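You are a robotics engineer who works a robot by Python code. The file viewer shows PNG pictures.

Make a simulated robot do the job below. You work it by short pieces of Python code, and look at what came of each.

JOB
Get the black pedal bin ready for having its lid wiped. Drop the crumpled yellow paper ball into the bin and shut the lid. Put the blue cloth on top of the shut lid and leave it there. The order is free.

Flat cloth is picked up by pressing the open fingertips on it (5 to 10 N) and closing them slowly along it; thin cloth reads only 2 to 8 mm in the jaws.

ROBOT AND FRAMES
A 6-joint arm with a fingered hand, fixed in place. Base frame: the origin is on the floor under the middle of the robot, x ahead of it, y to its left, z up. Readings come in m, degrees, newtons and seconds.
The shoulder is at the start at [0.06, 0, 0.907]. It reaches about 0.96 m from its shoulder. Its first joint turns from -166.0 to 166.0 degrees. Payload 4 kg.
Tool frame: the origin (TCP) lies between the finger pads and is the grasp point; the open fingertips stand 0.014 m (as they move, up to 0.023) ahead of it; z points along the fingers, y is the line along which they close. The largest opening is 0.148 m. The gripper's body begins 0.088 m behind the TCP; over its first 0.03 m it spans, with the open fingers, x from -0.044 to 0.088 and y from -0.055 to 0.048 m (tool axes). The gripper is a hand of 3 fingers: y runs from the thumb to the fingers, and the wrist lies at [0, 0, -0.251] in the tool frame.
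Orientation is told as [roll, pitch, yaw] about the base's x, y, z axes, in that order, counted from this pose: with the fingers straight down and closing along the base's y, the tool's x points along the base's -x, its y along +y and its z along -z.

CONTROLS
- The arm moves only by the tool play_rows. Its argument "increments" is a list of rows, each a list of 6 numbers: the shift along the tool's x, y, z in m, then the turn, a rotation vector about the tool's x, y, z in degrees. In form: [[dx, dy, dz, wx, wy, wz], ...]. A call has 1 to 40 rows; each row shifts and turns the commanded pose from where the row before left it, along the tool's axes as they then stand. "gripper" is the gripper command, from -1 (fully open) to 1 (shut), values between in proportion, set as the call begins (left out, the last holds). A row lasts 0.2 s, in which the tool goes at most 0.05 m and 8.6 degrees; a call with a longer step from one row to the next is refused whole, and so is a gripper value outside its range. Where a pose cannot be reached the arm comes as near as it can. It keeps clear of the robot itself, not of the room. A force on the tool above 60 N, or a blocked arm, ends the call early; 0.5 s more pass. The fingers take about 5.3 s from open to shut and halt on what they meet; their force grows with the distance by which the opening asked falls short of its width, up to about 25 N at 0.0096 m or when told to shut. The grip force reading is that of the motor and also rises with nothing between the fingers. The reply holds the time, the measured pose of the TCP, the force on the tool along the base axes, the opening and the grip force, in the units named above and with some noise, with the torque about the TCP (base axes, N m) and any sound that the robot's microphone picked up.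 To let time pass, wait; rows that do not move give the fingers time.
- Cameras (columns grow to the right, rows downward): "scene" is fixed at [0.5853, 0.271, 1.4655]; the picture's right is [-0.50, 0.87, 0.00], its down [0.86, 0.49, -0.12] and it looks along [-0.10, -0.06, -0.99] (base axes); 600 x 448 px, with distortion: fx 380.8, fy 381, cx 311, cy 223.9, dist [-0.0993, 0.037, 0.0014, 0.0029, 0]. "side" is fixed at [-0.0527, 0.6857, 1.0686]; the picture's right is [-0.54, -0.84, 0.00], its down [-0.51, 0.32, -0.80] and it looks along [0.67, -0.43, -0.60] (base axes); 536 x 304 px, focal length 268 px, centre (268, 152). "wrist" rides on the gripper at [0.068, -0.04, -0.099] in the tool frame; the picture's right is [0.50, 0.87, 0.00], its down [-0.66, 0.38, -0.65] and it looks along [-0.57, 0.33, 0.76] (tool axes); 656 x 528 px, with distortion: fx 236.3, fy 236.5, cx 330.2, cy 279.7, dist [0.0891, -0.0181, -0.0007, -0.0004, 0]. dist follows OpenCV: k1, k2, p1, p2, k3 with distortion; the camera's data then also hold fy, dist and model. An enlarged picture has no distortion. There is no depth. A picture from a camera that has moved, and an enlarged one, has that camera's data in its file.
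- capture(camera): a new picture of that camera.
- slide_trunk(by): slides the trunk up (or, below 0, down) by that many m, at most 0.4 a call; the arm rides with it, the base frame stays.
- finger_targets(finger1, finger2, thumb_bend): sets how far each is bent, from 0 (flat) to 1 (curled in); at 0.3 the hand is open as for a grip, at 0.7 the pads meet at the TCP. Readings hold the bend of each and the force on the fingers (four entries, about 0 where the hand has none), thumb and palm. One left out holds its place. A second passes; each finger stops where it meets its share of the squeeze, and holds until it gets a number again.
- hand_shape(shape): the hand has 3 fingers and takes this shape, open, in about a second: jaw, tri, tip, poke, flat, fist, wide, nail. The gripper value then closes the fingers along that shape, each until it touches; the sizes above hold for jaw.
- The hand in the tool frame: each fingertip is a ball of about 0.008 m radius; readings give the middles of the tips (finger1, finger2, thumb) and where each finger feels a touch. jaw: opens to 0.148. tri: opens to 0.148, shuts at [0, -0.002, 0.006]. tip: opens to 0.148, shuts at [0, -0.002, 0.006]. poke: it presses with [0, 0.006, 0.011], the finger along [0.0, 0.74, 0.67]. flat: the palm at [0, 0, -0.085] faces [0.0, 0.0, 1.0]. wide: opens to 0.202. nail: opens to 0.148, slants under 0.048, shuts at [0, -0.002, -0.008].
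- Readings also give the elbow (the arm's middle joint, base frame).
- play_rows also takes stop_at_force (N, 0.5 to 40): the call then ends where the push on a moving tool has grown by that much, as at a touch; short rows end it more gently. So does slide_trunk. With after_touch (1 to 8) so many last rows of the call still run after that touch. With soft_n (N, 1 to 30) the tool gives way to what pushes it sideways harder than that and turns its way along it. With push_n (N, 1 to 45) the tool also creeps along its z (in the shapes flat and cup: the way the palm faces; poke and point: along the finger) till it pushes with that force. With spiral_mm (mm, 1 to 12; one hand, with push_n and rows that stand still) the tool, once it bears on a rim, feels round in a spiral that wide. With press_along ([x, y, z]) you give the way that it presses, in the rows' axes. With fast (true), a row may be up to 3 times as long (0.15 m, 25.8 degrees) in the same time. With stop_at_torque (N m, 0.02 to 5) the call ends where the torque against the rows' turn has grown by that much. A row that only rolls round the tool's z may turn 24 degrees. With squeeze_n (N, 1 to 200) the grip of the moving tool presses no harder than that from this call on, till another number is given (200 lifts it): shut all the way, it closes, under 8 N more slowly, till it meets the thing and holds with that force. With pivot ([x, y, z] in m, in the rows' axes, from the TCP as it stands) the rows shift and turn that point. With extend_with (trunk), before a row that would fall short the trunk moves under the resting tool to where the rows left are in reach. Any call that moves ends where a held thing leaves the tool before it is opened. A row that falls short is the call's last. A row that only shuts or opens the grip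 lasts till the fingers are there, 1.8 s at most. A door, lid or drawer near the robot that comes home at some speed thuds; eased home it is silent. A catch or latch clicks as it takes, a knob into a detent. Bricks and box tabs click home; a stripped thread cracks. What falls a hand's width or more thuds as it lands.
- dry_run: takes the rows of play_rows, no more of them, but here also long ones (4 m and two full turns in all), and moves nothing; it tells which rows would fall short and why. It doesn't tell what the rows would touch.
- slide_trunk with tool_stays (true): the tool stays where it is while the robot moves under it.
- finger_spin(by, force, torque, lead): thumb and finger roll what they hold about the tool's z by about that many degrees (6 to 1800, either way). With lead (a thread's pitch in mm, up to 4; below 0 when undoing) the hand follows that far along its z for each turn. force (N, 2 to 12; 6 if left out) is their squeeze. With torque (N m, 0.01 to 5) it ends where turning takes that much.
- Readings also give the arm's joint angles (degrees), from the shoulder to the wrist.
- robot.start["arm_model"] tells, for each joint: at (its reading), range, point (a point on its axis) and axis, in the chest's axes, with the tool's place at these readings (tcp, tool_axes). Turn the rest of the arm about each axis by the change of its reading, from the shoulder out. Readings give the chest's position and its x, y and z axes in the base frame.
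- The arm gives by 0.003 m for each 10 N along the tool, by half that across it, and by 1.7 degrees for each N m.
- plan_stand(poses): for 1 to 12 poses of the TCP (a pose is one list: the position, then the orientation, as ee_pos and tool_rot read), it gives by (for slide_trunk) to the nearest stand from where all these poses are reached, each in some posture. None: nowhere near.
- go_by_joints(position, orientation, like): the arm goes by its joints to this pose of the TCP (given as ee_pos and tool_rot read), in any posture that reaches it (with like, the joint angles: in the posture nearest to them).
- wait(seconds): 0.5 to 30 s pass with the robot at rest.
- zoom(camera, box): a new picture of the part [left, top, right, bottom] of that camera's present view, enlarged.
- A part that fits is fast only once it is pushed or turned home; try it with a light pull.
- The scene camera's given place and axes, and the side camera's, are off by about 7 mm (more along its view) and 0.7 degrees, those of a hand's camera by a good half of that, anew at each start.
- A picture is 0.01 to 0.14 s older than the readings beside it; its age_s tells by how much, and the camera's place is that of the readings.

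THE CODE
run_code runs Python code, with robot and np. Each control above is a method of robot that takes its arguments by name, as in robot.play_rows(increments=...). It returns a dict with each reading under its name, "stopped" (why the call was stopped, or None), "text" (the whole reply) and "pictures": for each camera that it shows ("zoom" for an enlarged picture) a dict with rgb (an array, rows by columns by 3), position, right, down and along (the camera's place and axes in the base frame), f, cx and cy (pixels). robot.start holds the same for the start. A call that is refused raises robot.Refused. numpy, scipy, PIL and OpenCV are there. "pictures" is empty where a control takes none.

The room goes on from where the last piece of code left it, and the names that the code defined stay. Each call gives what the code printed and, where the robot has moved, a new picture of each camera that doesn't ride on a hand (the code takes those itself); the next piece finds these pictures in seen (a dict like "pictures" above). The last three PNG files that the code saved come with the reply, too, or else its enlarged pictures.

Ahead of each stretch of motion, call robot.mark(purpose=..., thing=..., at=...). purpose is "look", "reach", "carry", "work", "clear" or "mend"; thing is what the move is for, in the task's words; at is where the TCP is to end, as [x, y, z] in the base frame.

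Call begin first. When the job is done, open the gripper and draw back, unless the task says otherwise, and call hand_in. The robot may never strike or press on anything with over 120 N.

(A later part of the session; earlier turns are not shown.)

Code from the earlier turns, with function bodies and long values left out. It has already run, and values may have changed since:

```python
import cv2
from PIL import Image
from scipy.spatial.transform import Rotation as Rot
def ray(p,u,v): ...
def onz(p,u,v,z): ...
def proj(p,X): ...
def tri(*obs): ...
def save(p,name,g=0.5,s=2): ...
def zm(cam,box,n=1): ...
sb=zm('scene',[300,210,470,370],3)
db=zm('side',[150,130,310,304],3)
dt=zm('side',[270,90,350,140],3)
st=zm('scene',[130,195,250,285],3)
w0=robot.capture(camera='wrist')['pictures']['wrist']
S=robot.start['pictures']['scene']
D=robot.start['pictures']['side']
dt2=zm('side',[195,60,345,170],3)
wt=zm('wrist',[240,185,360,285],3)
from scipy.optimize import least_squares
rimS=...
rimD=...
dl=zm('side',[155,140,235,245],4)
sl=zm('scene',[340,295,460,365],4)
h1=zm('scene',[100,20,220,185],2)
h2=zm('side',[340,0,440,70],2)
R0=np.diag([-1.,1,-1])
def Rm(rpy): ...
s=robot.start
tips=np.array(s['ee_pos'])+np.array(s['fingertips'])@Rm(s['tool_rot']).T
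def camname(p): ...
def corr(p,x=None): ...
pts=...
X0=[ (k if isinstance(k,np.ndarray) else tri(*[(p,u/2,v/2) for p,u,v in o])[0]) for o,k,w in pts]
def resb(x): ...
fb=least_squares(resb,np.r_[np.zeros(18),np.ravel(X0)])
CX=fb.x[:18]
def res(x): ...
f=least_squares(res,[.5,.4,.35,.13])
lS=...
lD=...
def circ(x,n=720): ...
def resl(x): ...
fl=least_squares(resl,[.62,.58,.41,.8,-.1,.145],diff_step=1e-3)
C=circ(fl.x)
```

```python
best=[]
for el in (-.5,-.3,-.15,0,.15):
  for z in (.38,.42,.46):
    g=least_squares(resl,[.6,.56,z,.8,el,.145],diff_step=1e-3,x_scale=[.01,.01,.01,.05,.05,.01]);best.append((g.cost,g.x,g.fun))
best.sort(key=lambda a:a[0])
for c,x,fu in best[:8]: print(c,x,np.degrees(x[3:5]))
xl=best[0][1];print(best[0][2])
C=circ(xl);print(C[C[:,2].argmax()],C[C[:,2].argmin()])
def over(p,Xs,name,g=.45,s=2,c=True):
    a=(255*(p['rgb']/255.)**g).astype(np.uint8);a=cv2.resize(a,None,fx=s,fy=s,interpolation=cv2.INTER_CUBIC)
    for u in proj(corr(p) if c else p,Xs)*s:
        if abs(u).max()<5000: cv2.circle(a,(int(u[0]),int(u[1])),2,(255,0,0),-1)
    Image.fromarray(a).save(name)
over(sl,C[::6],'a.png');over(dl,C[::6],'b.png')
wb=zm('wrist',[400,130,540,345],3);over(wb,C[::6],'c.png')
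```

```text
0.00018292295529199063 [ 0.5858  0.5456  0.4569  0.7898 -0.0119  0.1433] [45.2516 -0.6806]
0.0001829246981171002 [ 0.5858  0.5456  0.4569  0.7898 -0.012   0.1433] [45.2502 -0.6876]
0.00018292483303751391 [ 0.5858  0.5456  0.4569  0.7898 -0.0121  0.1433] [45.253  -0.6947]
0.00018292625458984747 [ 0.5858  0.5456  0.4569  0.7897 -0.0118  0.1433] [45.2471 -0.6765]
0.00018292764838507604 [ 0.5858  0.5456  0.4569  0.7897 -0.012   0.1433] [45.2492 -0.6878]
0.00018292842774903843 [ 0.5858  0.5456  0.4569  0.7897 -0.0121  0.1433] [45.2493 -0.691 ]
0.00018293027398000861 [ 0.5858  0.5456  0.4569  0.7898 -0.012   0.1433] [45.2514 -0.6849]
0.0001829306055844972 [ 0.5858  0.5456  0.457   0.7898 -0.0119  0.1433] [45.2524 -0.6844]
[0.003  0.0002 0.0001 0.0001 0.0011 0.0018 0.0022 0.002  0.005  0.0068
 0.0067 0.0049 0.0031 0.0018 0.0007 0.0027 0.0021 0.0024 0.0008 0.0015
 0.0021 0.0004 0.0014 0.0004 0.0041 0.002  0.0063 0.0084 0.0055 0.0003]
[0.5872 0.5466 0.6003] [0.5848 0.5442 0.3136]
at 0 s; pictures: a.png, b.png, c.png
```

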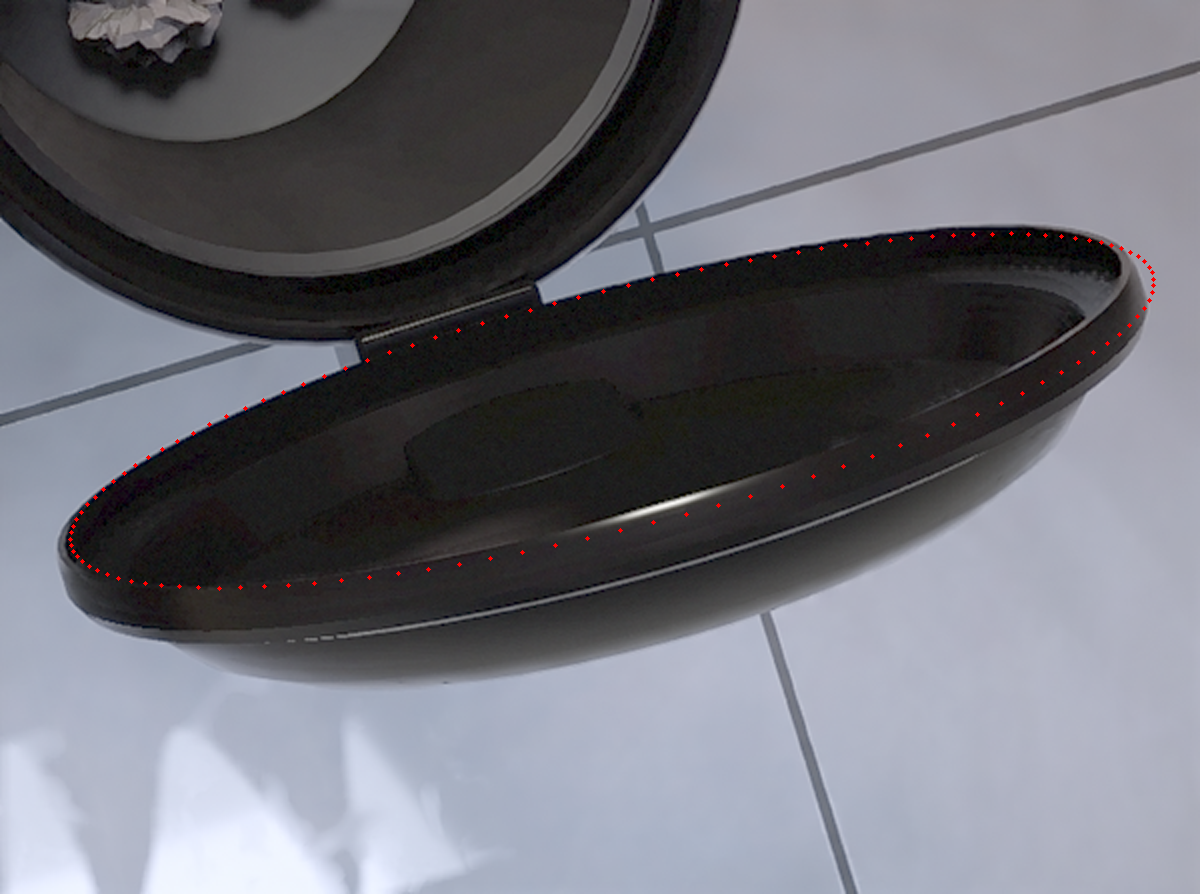

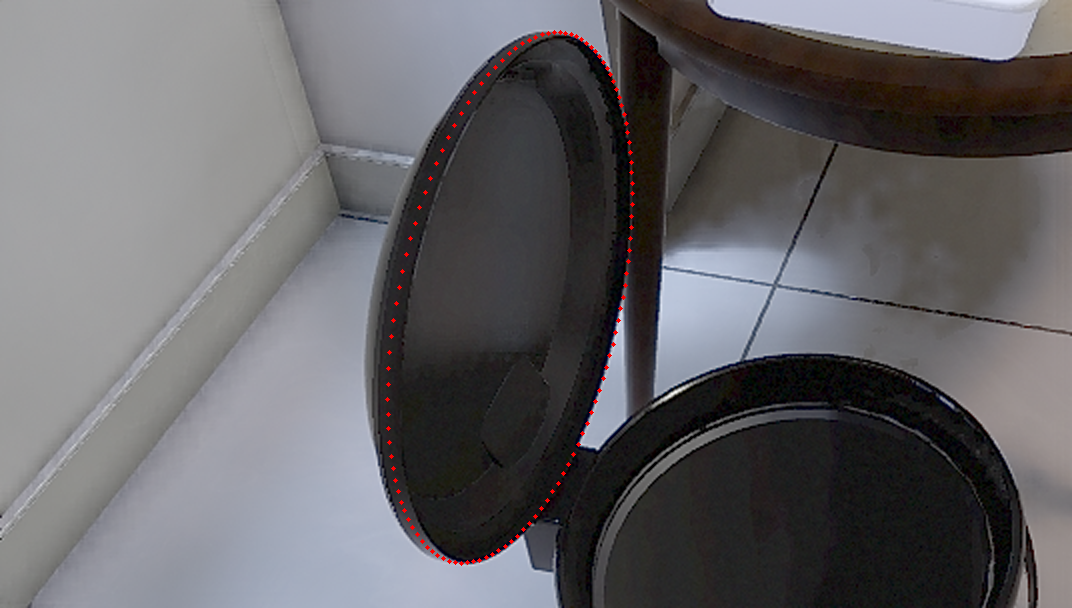

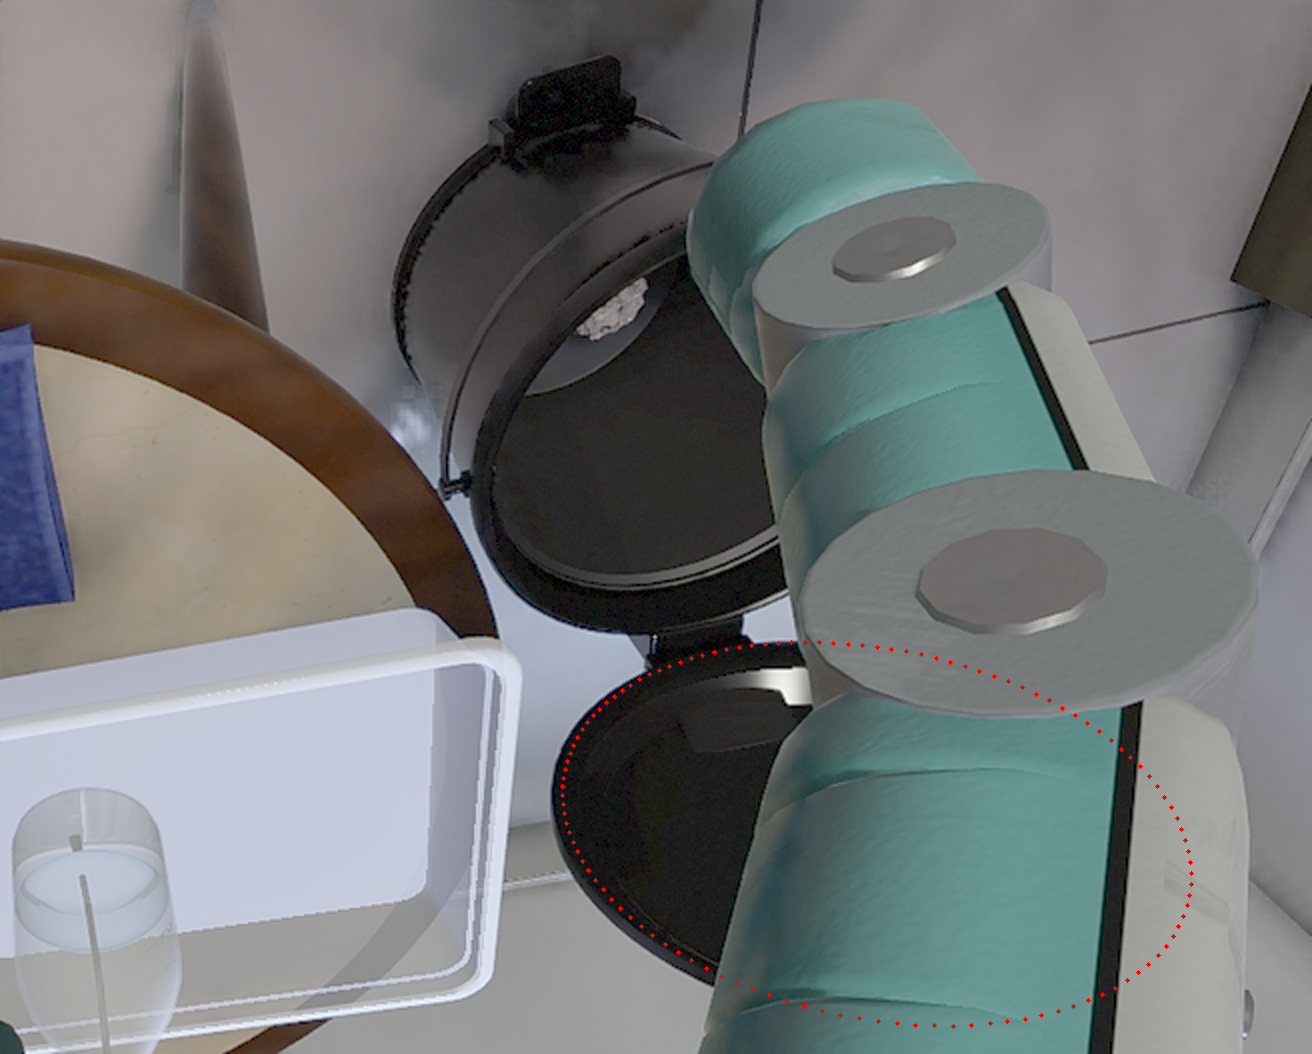

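```python
from scipy.interpolate import CubicSpline, PchipInterpolator
from scipy.spatial.transform import RotationSpline, Slerp
cmd=[np.array([0.485,-0.080,0.838]),Rm([0,0,0])]
def rpy(R): return Rot.from_matrix(R@R0.T).as_euler('xyz',degrees=True)
def rows_of(poses,start=None):
    p,R=cmd if start is None else start;out=[]
    for q,Q in poses:
        out.append(list(map(float,np.r_[R.T@(np.array(q)-p),Rot.from_matrix(R.T@Q).as_rotvec(degrees=True)])));p,R=np.array(q),Q
    return out
def path(wps,v=.04,w=7,start=None,ramp=3):
    s0=cmd if start is None else start
    P=np.array([s0[0]]+[np.array(a,float) for a,b in wps]);Rs=Rot.from_matrix([s0[1]]+[b for a,b in wps])
    d=np.maximum(np.linalg.norm(np.diff(P,axis=0),axis=1)/v,np.degrees((Rs[:-1].inv()*Rs[1:]).magnitude())/w)
    t=np.r_[0,np.cumsum(np.maximum(d,1e-3))]
    cp=PchipInterpolator(t,P);rv=PchipInterpolator(t,(Rs*Rs[0].inv()).as_rotvec())
    cr=lambda x:Rot.from_rotvec(rv(x))*Rs[0]
    tt=np.linspace(0,t[-1],1000);PP=cp(tt);RR=cr(tt)
    dd=np.maximum(np.linalg.norm(np.diff(PP,axis=0),axis=1)/v,np.degrees((RR[:-1].inv()*RR[1:]).magnitude())/w)
    ss=np.r_[0,np.cumsum(dd)]
    n=1
    while True:
        k=np.arange(n);sp=np.minimum(1,np.minimum(k+.6,n-k-.4)/ramp)
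        if sp.sum()>=ss[-1]:break
        n+=1
    ti=np.interp(np.cumsum(sp)/sp.sum()*ss[-1],ss,tt)
    return [(cp(x),cr(x).as_matrix()) for x in ti]
def show(r):
    print(r['text'])
def go(poses,**k):
    global cmd,last
    r=robot.play_rows(increments=rows_of(poses),**k);last=r
    if r['stopped']: cmd=[np.array(r['ee_pos']),Rm(r['tool_rot'])]
    else: cmd=[np.array(poses[-1][0]),poses[-1][1]]
    show(r);print('cmd',cmd[0],rpy(cmd[1]));return r
az=np.radians(46);nv=np.array([np.cos(az),np.sin(az),0]);av=np.array([-np.sin(az),np.cos(az),0]);ez=np.array([0,0,1.])
BC=np.array([.492,.442,0])
def Rt(tilt,yaw=-44): return Rot.from_rotvec(-av*np.radians(tilt)).as_matrix()@Rm([0,0,yaw])
def B(s,z,a=0): return BC+nv*s+ez*z+av*a
print(Rt(40))
plan=[([.737,-.084,.59],Rm([0,0,-25])),([.737,-.084,.512],Rm([0,0,-25])),([.70,-.06,.63],Rm([0,0,-25])),([.5,.3,.62],Rm([0,0,-40])),(B(-.02,.34),Rt(0)),(B(0.02,.63),Rt(0)),(B(.15,.65),Rt(0)),(B(.15,.58),Rt(0)),(B(-.05,.49),Rt(30)),(B(-.14,.33),Rt(45)),(B(-.14,.33),Rt(60)),(B(-.18,.33),Rt(60))]
print(robot.dry_run(increments=rows_of(plan))['text'])
print('base corner',tri((corr(S),343,184),(corr(D),327,270)))
```

```text
[[-0.7193  0.5321  0.4465]
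 [ 0.6947  0.551   0.4624]
 [-0.      0.6428 -0.766 ]]
would fall short: row 7, 8 (row 7: the arm is stretched; short by 0.06 m and 0.0 degrees; another posture of the arm reaches the last pose; with extend_with the robot looks for a place from which the rows are in reach)
fingertips at the last pose, as now bent (base frame): [[0.333, 0.38, 0.364], [0.435, 0.282, 0.364], [0.341, 0.287, 0.257]]
base corner (array([0.2598, 0.2255, 0.1703]), [0.0003, 0.0003])
at 0 s; pictures: scene, side
```

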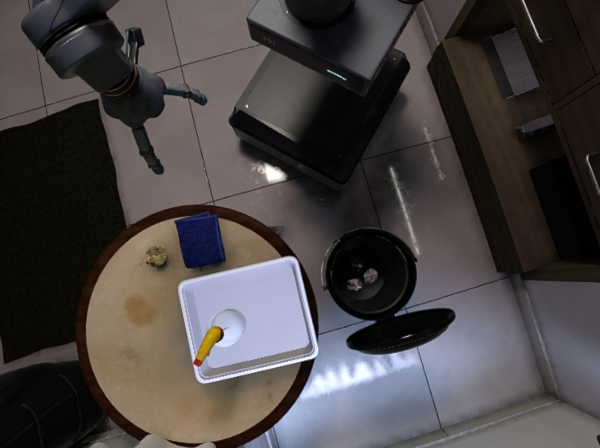

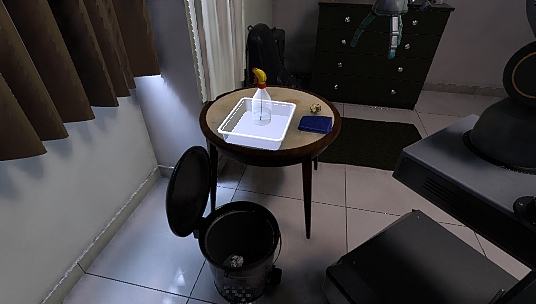

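```python
def gw(w): return float(np.clip(1-2*w/.148,-1,1))
Rb=Rot.from_rotvec(np.radians(-7)*np.array([np.sin(np.radians(7)),np.cos(np.radians(7)),0])).as_matrix()@Rm([0,0,-25])
ps=path([([.66,-.082,.70],Slerp([0,1],Rot.from_matrix([cmd[1],Rb]))(.7).as_matrix()),([.727,-.083,.59],Rb)],v=.035)
print(len(ps),robot.dry_run(increments=rows_of(ps))['text'])
robot.mark(purpose='reach',thing='crumpled yellow paper ball',at=[.737,-.084,.515])
go(ps,gripper=gw(.09))
w1=robot.capture(camera='wrist')['pictures']['wrist'];save(w1,'a.png',.8)
print(proj(w1,[.737,-.084,.507])*2,proj(corr(w1),[.737,-.084,.507])*2)
```

```text
13 every row is in reach
fingertips at the last pose, as now bent (base frame): [[0.68, -0.016, 0.579], [0.808, -0.076, 0.595], [0.693, -0.157, 0.582]]
time_s: 3.9
ee_pos: [0.7268, -0.0823, 0.592]
tool_rot: [2.1, -6.7, -24.9]
ft_force: [-0.3, -0.8, 0.4]
ft_torque: [0.03, 0.03, 0.03]
gripper_width: 0.0901
gripper_force: 0.1
shape: jaw
bend: [0.46, 0.46, 0.46]
finger forces: [0.0, 0.0, 0.0, 0.1, 0.0, 0.0]
fingertips: [[0.0462, 0.0266, 0.0063], [-0.046, 0.0259, 0.0063], [-0.0006, -0.0527, 0.0065]]
joint angles: [7.1, 68.6, 0.0, 61.8, -13.0, 49.6, -85.4]
elbow: [0.4362, -0.0467, 1.0166]
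joints allow a turn about the tool's z of: [250.0, -80.0]
trunk travel left (down, up): [-0.338, 0.252]
chest position: [0.0027, -0.0004, 0.9063]
chest axes: [[1.0, 0.0, -0.001], [0.0, 1.0, -0.0002], [0.001, 0.0002, 1.0]]
cmd [ 0.727 -0.083  0.59 ] [  2.1729  -6.6558 -25.1264]
[[659.7687 406.9129]] [[653.8133 396.9812]]
at 4 s; pictures: scene, side, a.png
```

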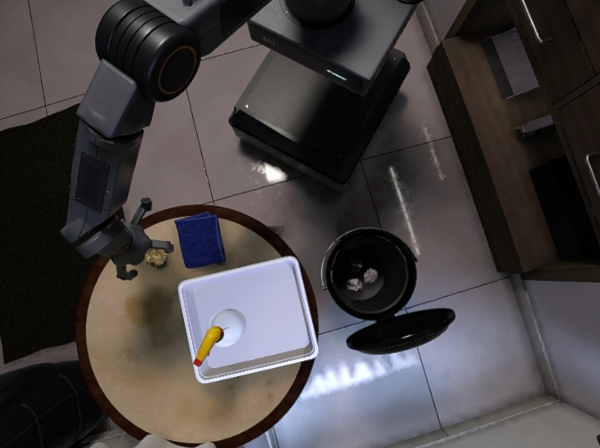

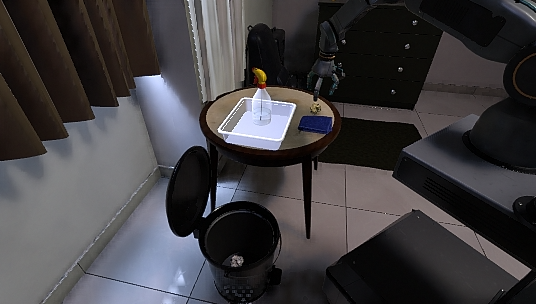

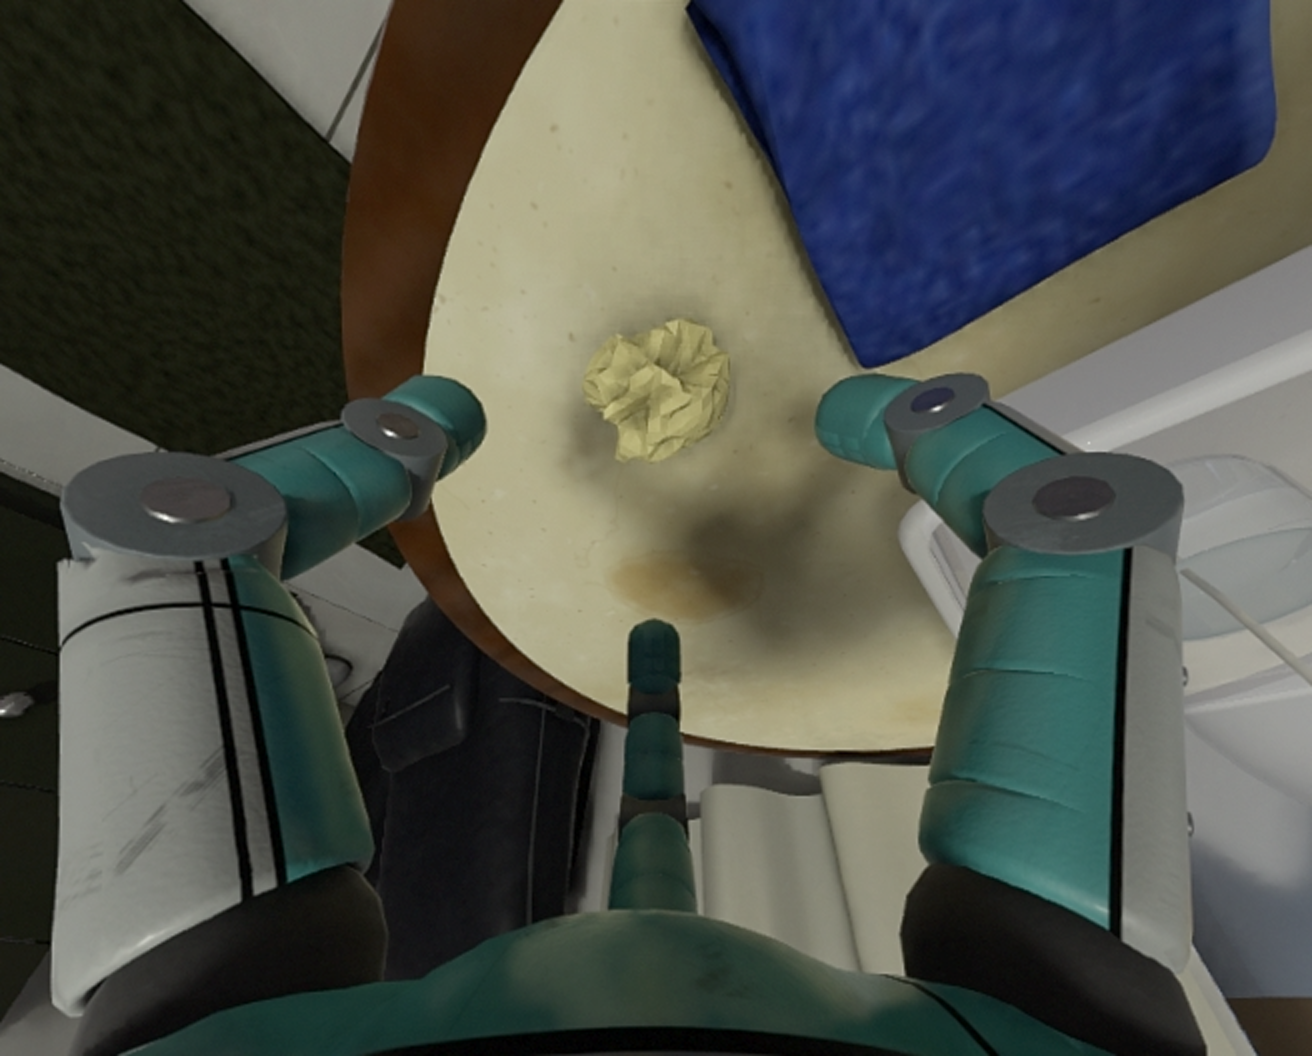

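```python
print('ball',tri((corr(w1),657/2,388/2),(corr(st),275/2,605/2),(corr(dt),603/2,224/2),(corr(wt),159,346)))
print('speck',tri((corr(w1),553/2,128/2),(corr(wt),275/2,296/2),(corr(st),320/2,319/2)))
print('speck',tri((corr(w1),553/2,128/2),(corr(wt),275/2,296/2)))
print('c1',tri((corr(w1),688/2,8/2),(corr(wt),475/2,283/2)))
for u,v in [(451,256),(880,196),(797,162),(960,652),(575,720),(495,400),(915,380),(770,692)]:
    print(onz(corr(st),u/2,v/2,.498))
for u,v in [(865,367),(1272,150),(775,180)]:
    print(onz(corr(w1),u/2,v/2,.498))
```

```text
ball (array([ 0.736 , -0.0835,  0.5074]), [0.0027, 0.0015, 0.0009, 0.0007])
speck (array([ 0.6696, -0.1207,  0.4879]), [0.0016, 0.0008, 0.0011])
speck (array([ 0.6681, -0.1204,  0.4904]), [0.001, 0.001])
c1 (array([ 0.6429, -0.087 ,  0.4986]), [0.0033, 0.0033])
[ 0.6386 -0.0957  0.498 ]
[ 0.5693 -0.0055  0.498 ]
[ 0.5723 -0.0294  0.498 ]
[0.6619 0.0748 0.498 ]
[ 0.7261 -0.0031  0.498 ]
[ 0.6653 -0.0654  0.498 ]
[0.6067 0.0278 0.498 ]
[0.6951 0.0372 0.498 ]
[ 0.7222 -0.004   0.498 ]
[0.6563 0.0785 0.498 ]
[ 0.6713 -0.0538  0.498 ]
at 4 s; pictures: none, as the robot has not moved
```

```python
robot.mark(purpose='reach',thing='crumpled yellow paper ball',at=[.736,-.0835,.511])
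go(path([([.7358,-.0835,.511],Rb)],v=.022,ramp=2))
if not last['stopped']:
    go([tuple(cmd)]*10,gripper=1,squeeze_n=8)
w2=robot.capture(camera='wrist')['pictures']['wrist'];save(w2,'a.png',.8,1)
```

```text
time_s: 5.5
ee_pos: [0.7344, -0.0821, 0.5132]
tool_rot: [2.1, -6.7, -24.9]
ft_force: [0.3, -1.3, -0.5]
ft_torque: [0.02, -0.01, 0.01]
gripper_width: 0.0901
gripper_force: 0.0
shape: jaw
bend: [0.46, 0.46, 0.46]
finger forces: [0.0, 0.0, 0.0, 0.0, 0.1, 0.0]
fingertips: [[0.0462, 0.0266, 0.0063], [-0.046, 0.0259, 0.0063], [-0.0006, -0.0527, 0.0065]]
joint angles: [7.0, 79.2, 0.0, 52.8, -12.5, 47.8, -84.8]
elbow: [0.4489, -0.0493, 0.9453]
joints allow a turn about the tool's z of: [250.0, -80.0]
trunk travel left (down, up): [-0.338, 0.252]
chest position: [0.0028, -0.0004, 0.9063]
chest axes: [[1.0, 0.0, -0.0011], [0.0, 1.0, -0.0002], [0.0011, 0.0002, 1.0]]
cmd [ 0.7358 -0.0835  0.511 ] [  2.1729  -6.6558 -25.1264]
time_s: 9.7
ee_pos: [0.7342, -0.0824, 0.5131]
tool_rot: [2.1, -6.7, -24.9]
ft_force: [1.1, -0.7, 1.0]
mean force: [-0.02, 0.07, -0.09]
ft_torque: [0.0, 0.01, -0.05]
gripper_width: 0.0331
gripper_force: 0.0
shape: jaw
bend: [0.67, 0.67, 0.62]
finger forces: [0.1, 0.0, 0.1, 0.0, 0.0, 0.0]
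fingertips: [[0.0144, 0.0082, 0.0017], [-0.0139, 0.0082, 0.0026], [-0.0004, -0.0178, 0.0026]]
joint angles: [7.1, 79.1, 0.0, 53.0, -12.4, 47.6, -84.7]
elbow: [0.4489, -0.0493, 0.9453]
joints allow a turn about the tool's z of: [250.0, -80.0]
trunk travel left (down, up): [-0.338, 0.252]
chest position: [0.0028, -0.0004, 0.9063]
chest axes: [[1.0, 0.0, -0.0011], [0.0, 1.0, -0.0002], [0.0011, 0.0002, 1.0]]
cmd [ 0.7358 -0.0835  0.511 ] [  2.1729  -6.6558 -25.1264]
at 10 s; pictures: scene, side, a.png
```

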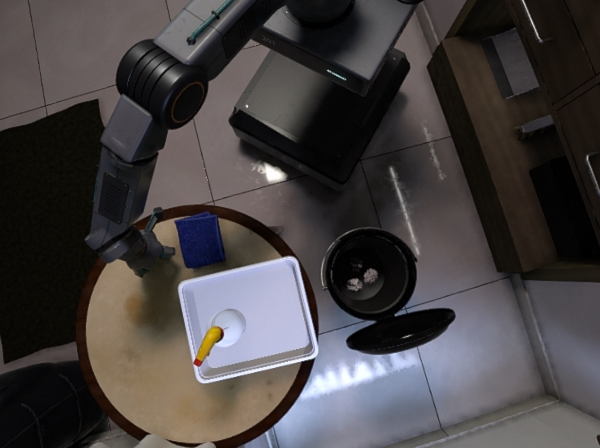

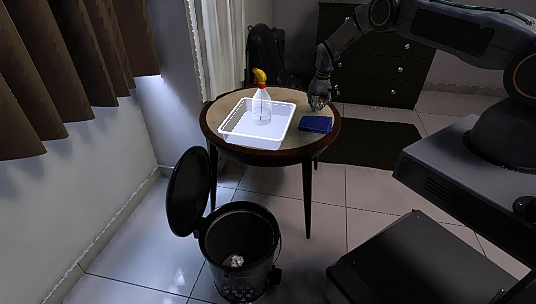

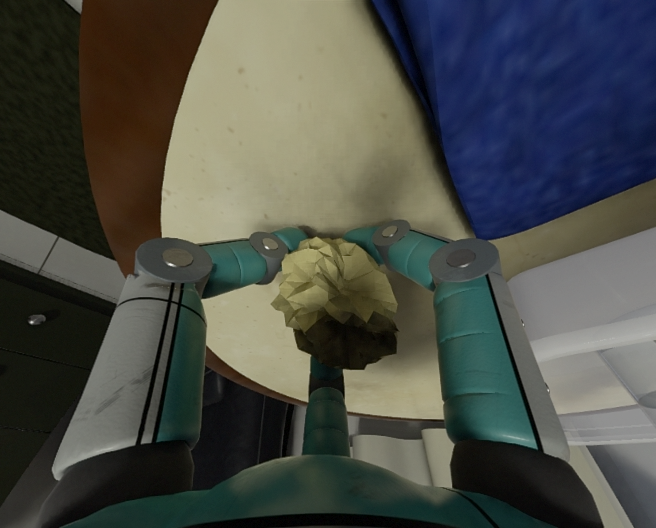

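```python
r=robot.capture(camera='wrist');print(r['text']);w2=r['pictures']['wrist']
a=zm('side',[290,70,350,120],2);save(a,'a.png',.6)
b=zm('wrist',[230,200,430,400],1);save(b,'b.png',.7,1)
```

```text
taken
at 10 s; pictures: a.png, b.png
```

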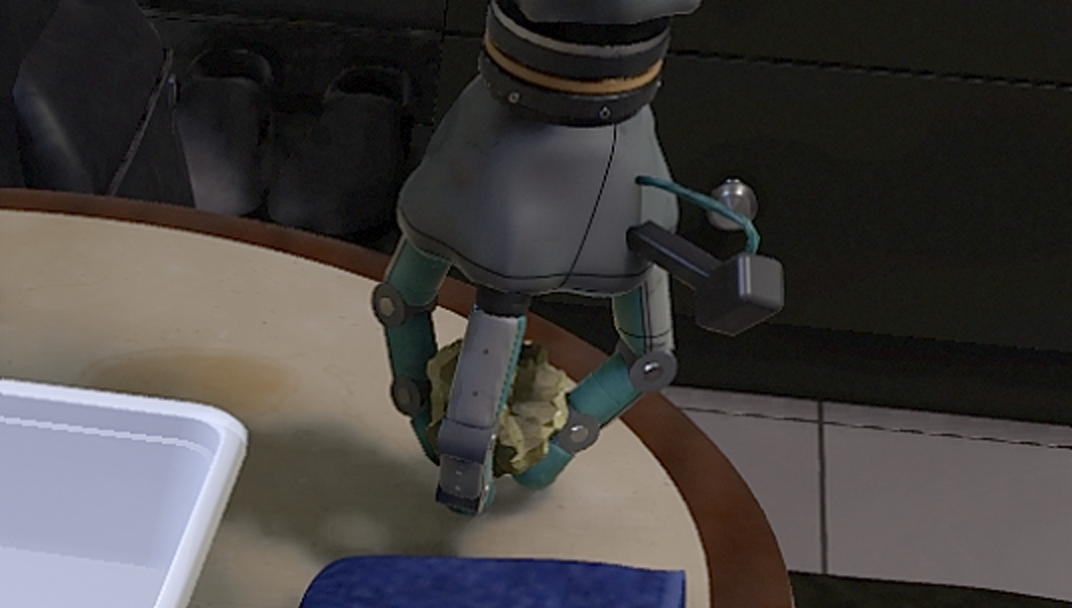

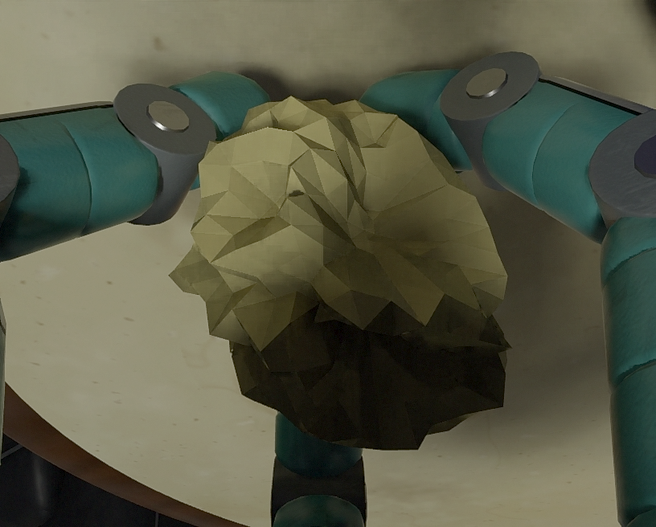

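```python
robot.mark(purpose='carry',thing='crumpled yellow paper ball',at=list(B(-.02,.29)))
go(path([([.722,-.08,.56],Slerp([0,1],Rot.from_matrix([Rb,Rm([0,0,-27])]))(.4).as_matrix()),([.69,-.055,.60],Rm([0,0,-27]))],v=.025,ramp=2))
w2=robot.capture(camera='wrist')['pictures']['wrist'];save(w2,'a.png',.8,1)
```

```text
time_s: 10.6
ee_pos: [0.7317, -0.0829, 0.5316]
tool_rot: [2.0, -5.8, -25.4]
ft_force: [1.1, 0.4, 0.2]
ft_torque: [0.0, 0.04, 0.01]
gripper_width: 0.0073
gripper_force: 0.0
shape: jaw
bend: [0.68, 0.67, 0.69]
finger forces: [0.0, 0.0, 0.1, 0.0, 0.1, 0.0]
fingertips: [[0.0109, 0.0062, 0.006], [-0.0104, 0.0068, 0.0057], [0.0001, -0.0101, 0.0065]]
joint angles: [7.0, 76.7, 0.0, 54.9, -12.8, 49.2, -84.6]
elbow: [0.4493, -0.0494, 0.9603]
joints allow a turn about the tool's z of: [250.0, -80.0]
trunk travel left (down, up): [-0.338, 0.252]
chest position: [0.0027, -0.0004, 0.9062]
chest axes: [[1.0, 0.0, -0.001], [0.0, 1.0, -0.0002], [0.001, 0.0002, 1.0]]
stopped in row 2: the held thing left the tool; the commanded pose is now the measured one
cmd [ 0.7317 -0.0829  0.5316] [  2.   -5.8 -25.4]
at 11 s; pictures: scene, side, a.png
```

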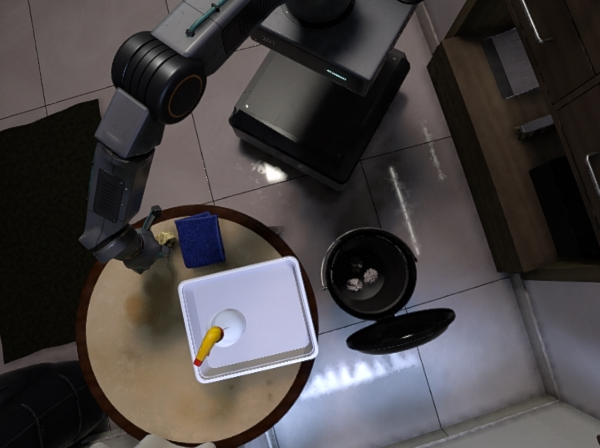

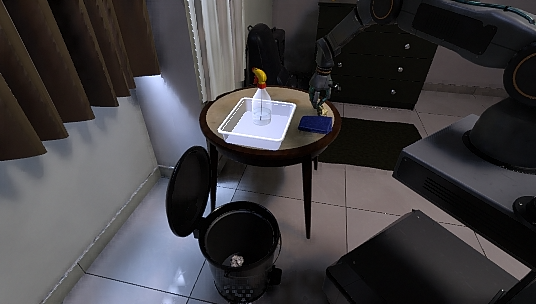

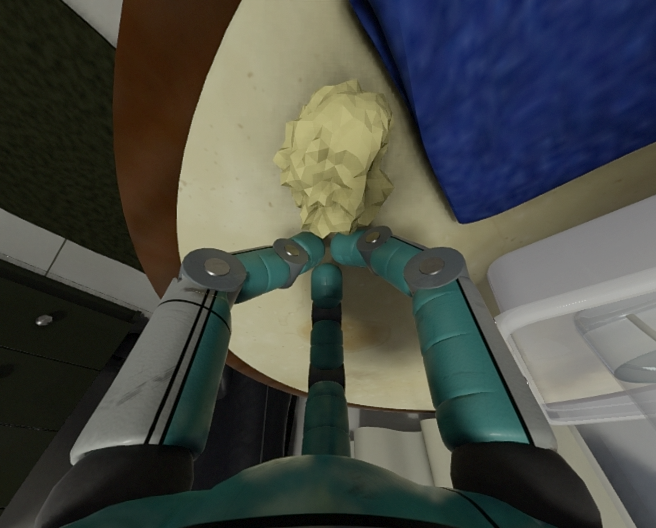

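```python
w3=robot.capture(camera='wrist')['pictures']['wrist'];save(w3,'c.png',.8,2)
a=zm('side',[290,85,350,135],2);save(a,'a.png',.6)
b=zm('scene',[120,190,220,280],2);save(b,'b.png',.7)
```

```text
at 11 s; pictures: c.png, a.png, b.png
```

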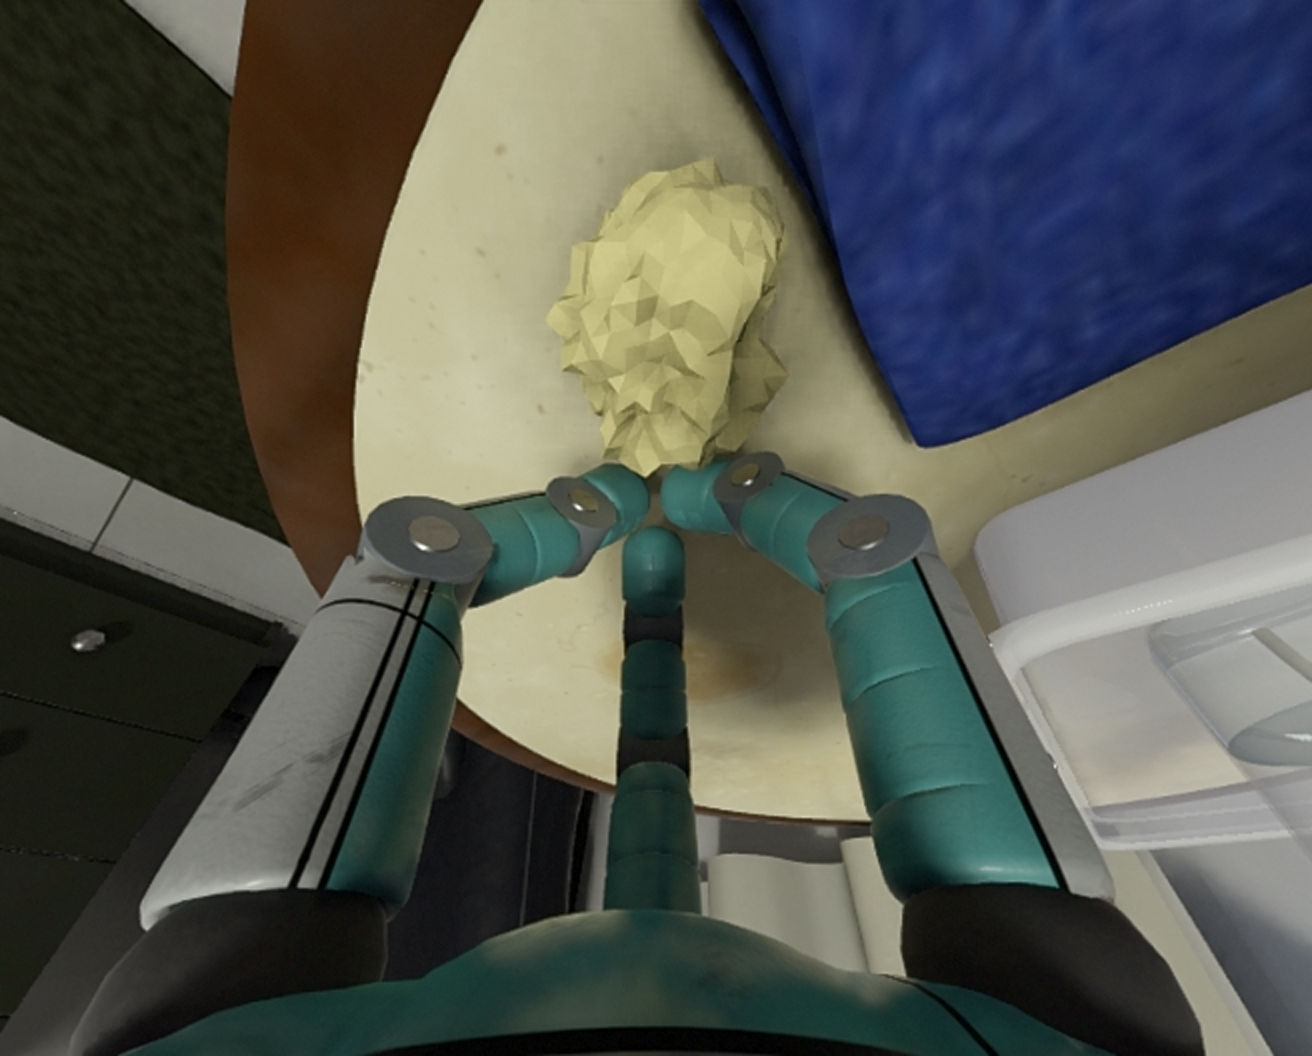

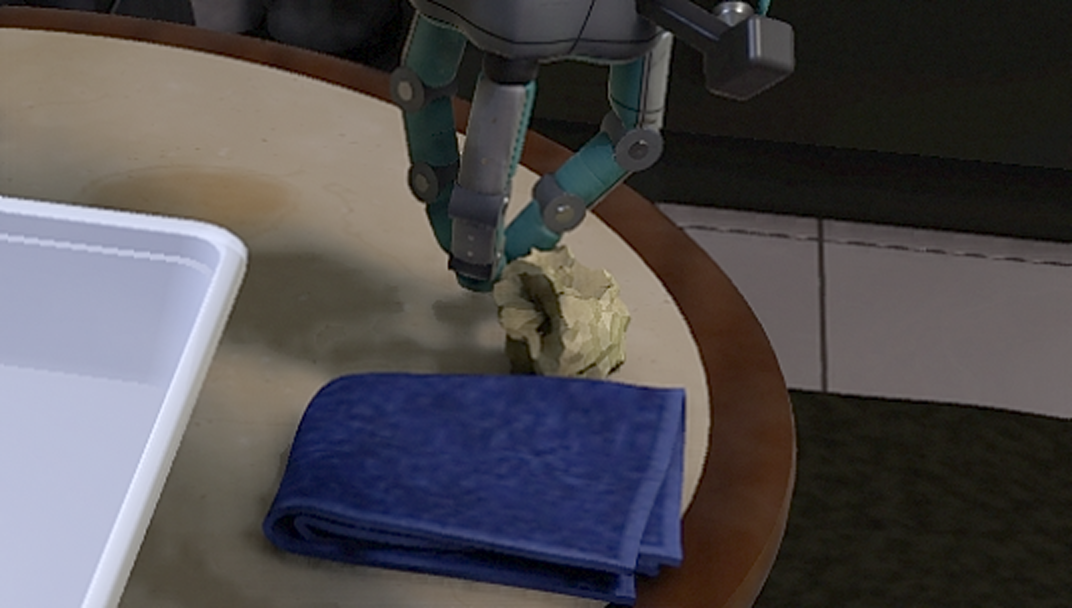

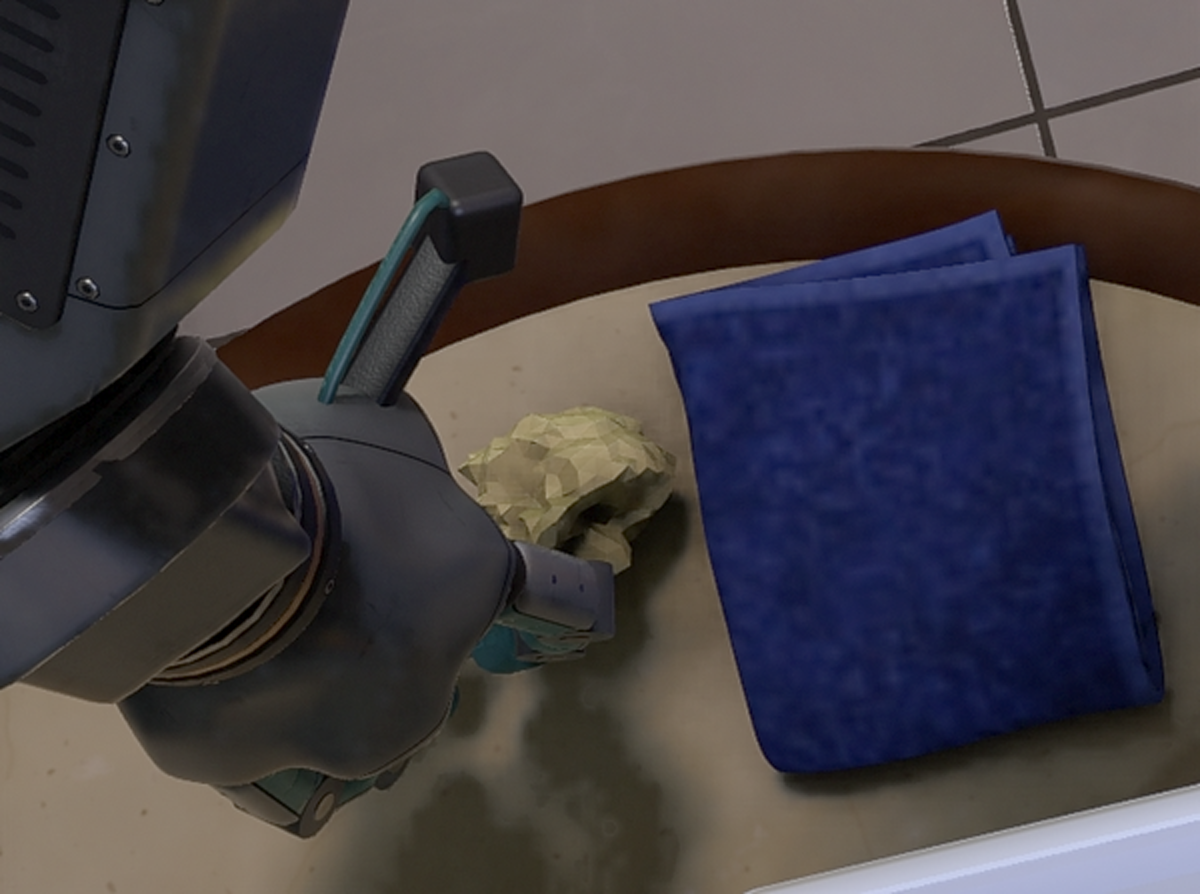

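```python
a3,b3=a,b
print('ball',tri((corr(w3),665/2,330/2),(corr(a3),562/2,315/2),(corr(b3),565/2,490/2)))
tp=np.array(last['ee_pos'])+np.array(last['fingertips'])@Rm(last['tool_rot']).T
print(tp,proj(corr(a3),tp)*2,proj(corr(b3),tp)*2,proj(corr(w3),tp)*2,proj(w3,tp)*2,sep='\n')
print('speck',tri((corr(w3),500/2,149/2),(corr(w1),553/2,128/2),(corr(wt),275/2,296/2),(corr(st),320/2,319/2)))
def hull(views,c,R=.05,h=.002,mar=.002):
    g=np.mgrid[-R:R:h,-R:R:h,-R:R:h].reshape(3,-1).T+c;ok=np.ones(len(g),bool)
    for p,poly in views:
        q=corr(p);m=np.zeros((1400,1400),np.uint8);cv2.fillConvexPoly(m,cv2.convexHull(np.array(poly,np.int32)),1)
        k=int(2*mar*q['f']/np.linalg.norm(q['position']-c));m=cv2.dilate(m,cv2.getStructuringElement(cv2.MORPH_ELLIPSE,(2*k+1,2*k+1)))
        u=np.clip((proj(q,g)*2).astype(int),0,1399);ok&=m[u[:,1],u[:,0]]>0
    G=g[ok];print('c',G.mean(0),'min',G.min(0),'max',G.max(0));e,V=np.linalg.eigh(np.cov(G.T));print(np.sqrt(5*e),V.T);return G
G=hull([(w3,[(714,158),(640,176),(572,245),(547,320),(562,368),(606,460),(648,476),(740,452),(786,376),(783,230),(768,188)]),
 (a3,[(562,246),(530,252),(497,275),(495,300),(510,375),(560,390),(605,378),(626,355),(631,315),(612,275)]),
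 (b3,[(459,468),(525,415),(590,406),(635,420),(676,458),(672,490),(630,565),(600,578),(520,560),(480,520)])],np.array([.69,-.085,.51]))
G0=hull([(w1,[(680,319),(615,335),(584,375),(586,400),(617,460),(655,462),(715,428),(732,380),(728,355),(708,326)]),
 (dt,[(583,160),(612,161),(648,170),(672,198),(674,240),(635,288),(620,292),(545,272),(531,215),(565,172)]),
 (st,[(262,500),(205,518),(170,555),(155,672),(235,708),(275,712),(345,672),(389,610),(380,550),(340,516)]),
 (wt,[(260,577),(310,575),(375,583),(440,630),(461,680),(450,740),(410,790),(310,815),(265,810),(191,777),(171,648),(205,602)])],np.array([.736,-.083,.507]))
```

```text
ball (array([ 0.6893, -0.082 ,  0.5164]), [0.002, 0.0024, 0.0006])
[[ 0.7252 -0.0727  0.5247]
 [ 0.7445 -0.0813  0.5272]
 [ 0.728  -0.0921  0.5248]]
[[484.6348 263.6748]
 [468.1719 231.0381]
 [520.0364 247.6429]]
[[506.6114 630.3715]
 [432.5833 680.4361]
 [435.5879 602.4358]]
[[692.7395 497.5834]
 [654.416  553.0871]
 [618.3736 500.313 ]]
[[699.4548 508.3164]
 [661.6022 561.6704]
 [627.0366 510.9069]]
speck (array([ 0.669 , -0.1205,  0.4884]), [0.0014, 0.0011, 0.0011, 0.0016])
c [ 0.6904 -0.084   0.5113] min [ 0.662 -0.119  0.464] max [ 0.716 -0.055  0.552]
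[0.0237 0.0243 0.0466] [[ 0.8866 -0.0902  0.4536]
 [-0.2874 -0.8758  0.3877]
 [-0.3623  0.4742  0.8024]]
c [ 0.7391 -0.0854  0.5051] min [ 0.704 -0.113  0.457] max [ 0.778 -0.055  0.551]
[0.0247 0.0257 0.0526] [[ 0.602  -0.359   0.7132]
 [-0.5358 -0.8439  0.0275]
 [-0.592   0.3987  0.7004]]
at 11 s; pictures: none, as the robot has not moved
```

```python
def ortho(p,c,half,z,n=700,g=.8):
    xs=np.linspace(half,-half,n);X,Y=np.meshgrid(xs,xs,indexing='ij')
    P=np.c_[c[0]+X.ravel(),c[1]+Y.ravel(),np.full(n*n,z)]
    u=proj(corr(p),P).reshape(n,n,2).astype(np.float32)
    im=cv2.remap((255*(p['rgb']/255.)**g).astype(np.uint8),u[...,0],u[...,1],cv2.INTER_CUBIC)
    return im,(lambda q:(int((c[1]+half-q[1])/2/half*n),int((c[0]+half-q[0])/2/half*n)))
c=np.array([.690,-.083])
ims=[]
for p in (w3,b3):
    im,px=ortho(p,c,.07,.514,600)
    for a_ in (-45,75,195):
        d=np.array([np.cos(np.radians(a_)),np.sin(np.radians(a_))])
        cv2.line(im,px(c),px(c+.048*d),(255,0,0),1);cv2.circle(im,px(c+.048*d),34,(255,0,0),1)
    cv2.circle(im,px(c),int(.025/.14*600),(0,255,0),1);ims.append(im)
Image.fromarray(np.hstack(ims)).save('a.png')
```

```text
at 11 s; pictures: a.png
```

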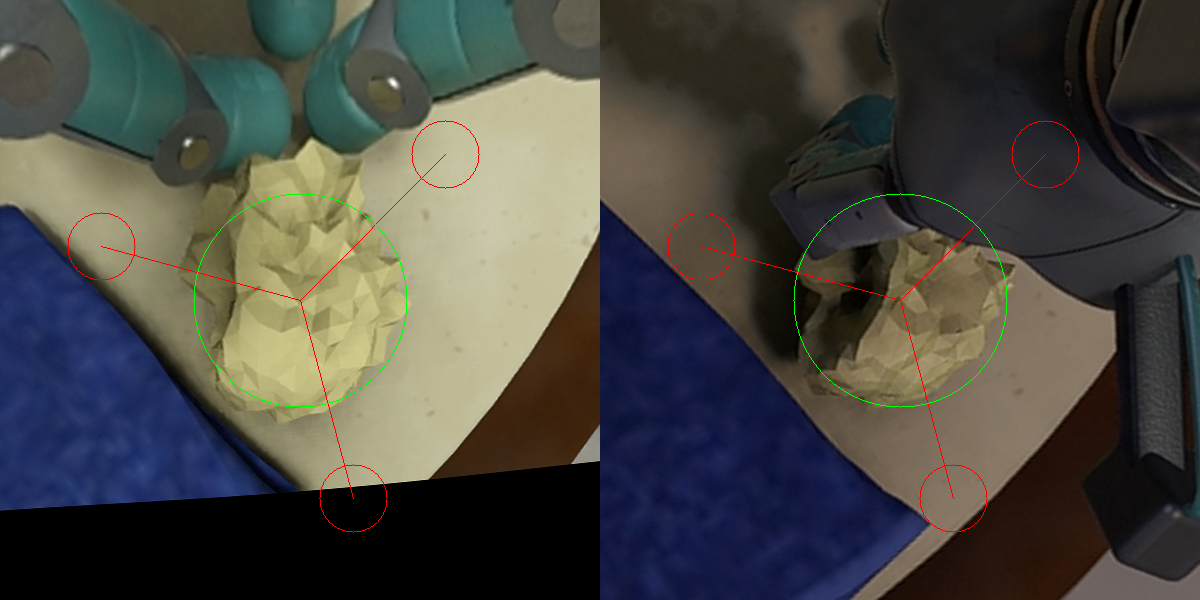

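```python
robot.mark(purpose='mend',thing='crumpled yellow paper ball',at=[.692,-.083,.575])
ps=path([([.733,-.083,.56],Rm([1,-4,-35])),([.692,-.083,.575],Rm([0,0,-70]))],v=.025,ramp=2)
print(robot.dry_run(increments=rows_of(ps))['text'])
go(ps)
last=robot.hand_shape(shape='tip');show(last)
w4=robot.capture(camera='wrist')['pictures']['wrist'];save(w4,'c.png',.8,2)
a4=zm('side',[290,85,350,135],2);save(a4,'a.png',.6)
b4=zm('scene',[120,190,220,280],2);save(b4,'b.png',.7)
```

```text
every row is in reach
fingertips at the last pose, as now bent (base frame): [[0.693, -0.071, 0.569], [0.701, -0.089, 0.569], [0.683, -0.085, 0.569]]
time_s: 13.1
ee_pos: [0.6912, -0.0824, 0.5743]
tool_rot: [-0.1, -0.1, -70.1]
ft_force: [0.0, -0.1, 0.1]
ft_torque: [0.01, -0.02, 0.0]
gripper_width: 0.0
gripper_force: 3.3
shape: jaw
bend: [0.7, 0.7, 0.7]
finger forces: [0.1, 0.0, 0.1, 0.1, 0.0, 0.0]
fingertips: [[0.0071, 0.0053, 0.0059], [-0.0074, 0.0045, 0.0069], [-0.0005, -0.0055, 0.0059]]
joint angles: [7.4, 69.6, 0.0, 62.7, -15.0, 55.7, -42.0]
elbow: [0.4342, -0.0494, 1.0077]
joints allow a turn about the tool's z of: [210.0, -130.0]
trunk travel left (down, up): [-0.338, 0.252]
chest position: [0.0027, -0.0004, 0.9063]
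chest axes: [[1.0, 0.0, -0.001], [0.0, 1.0, -0.0002], [0.001, 0.0002, 1.0]]
cmd [ 0.692 -0.083  0.575] [  0.   0. -70.]
time_s: 14.0
ee_pos: [0.691, -0.0821, 0.5743]
tool_rot: [-0.1, -0.1, -70.0]
ft_force: [0.9, -0.3, 0.0]
ft_torque: [-0.04, 0.04, 0.0]
gripper_width: 0.1481
gripper_force: 0.0
shape: tip
bend: [0.31, 0.31, 0.31]
finger forces: [0.0, 0.0, 0.0, 0.1, 0.1, 0.0]
fingertips: [[0.0677, 0.0398, 0.0086], [-0.0682, 0.0403, 0.0069], [-0.0003, -0.0791, 0.008]]
joint angles: [7.3, 69.6, 0.0, 62.7, -15.0, 55.7, -42.0]
elbow: [0.4342, -0.0494, 1.0077]
trunk travel left (down, up): [-0.338, 0.252]
chest position: [0.0027, -0.0004, 0.9063]
chest axes: [[1.0, 0.0, -0.001], [0.0, 1.0, -0.0002], [0.001, 0.0002, 1.0]]
at 14 s; pictures: scene, side, c.png, a.png, b.png
```

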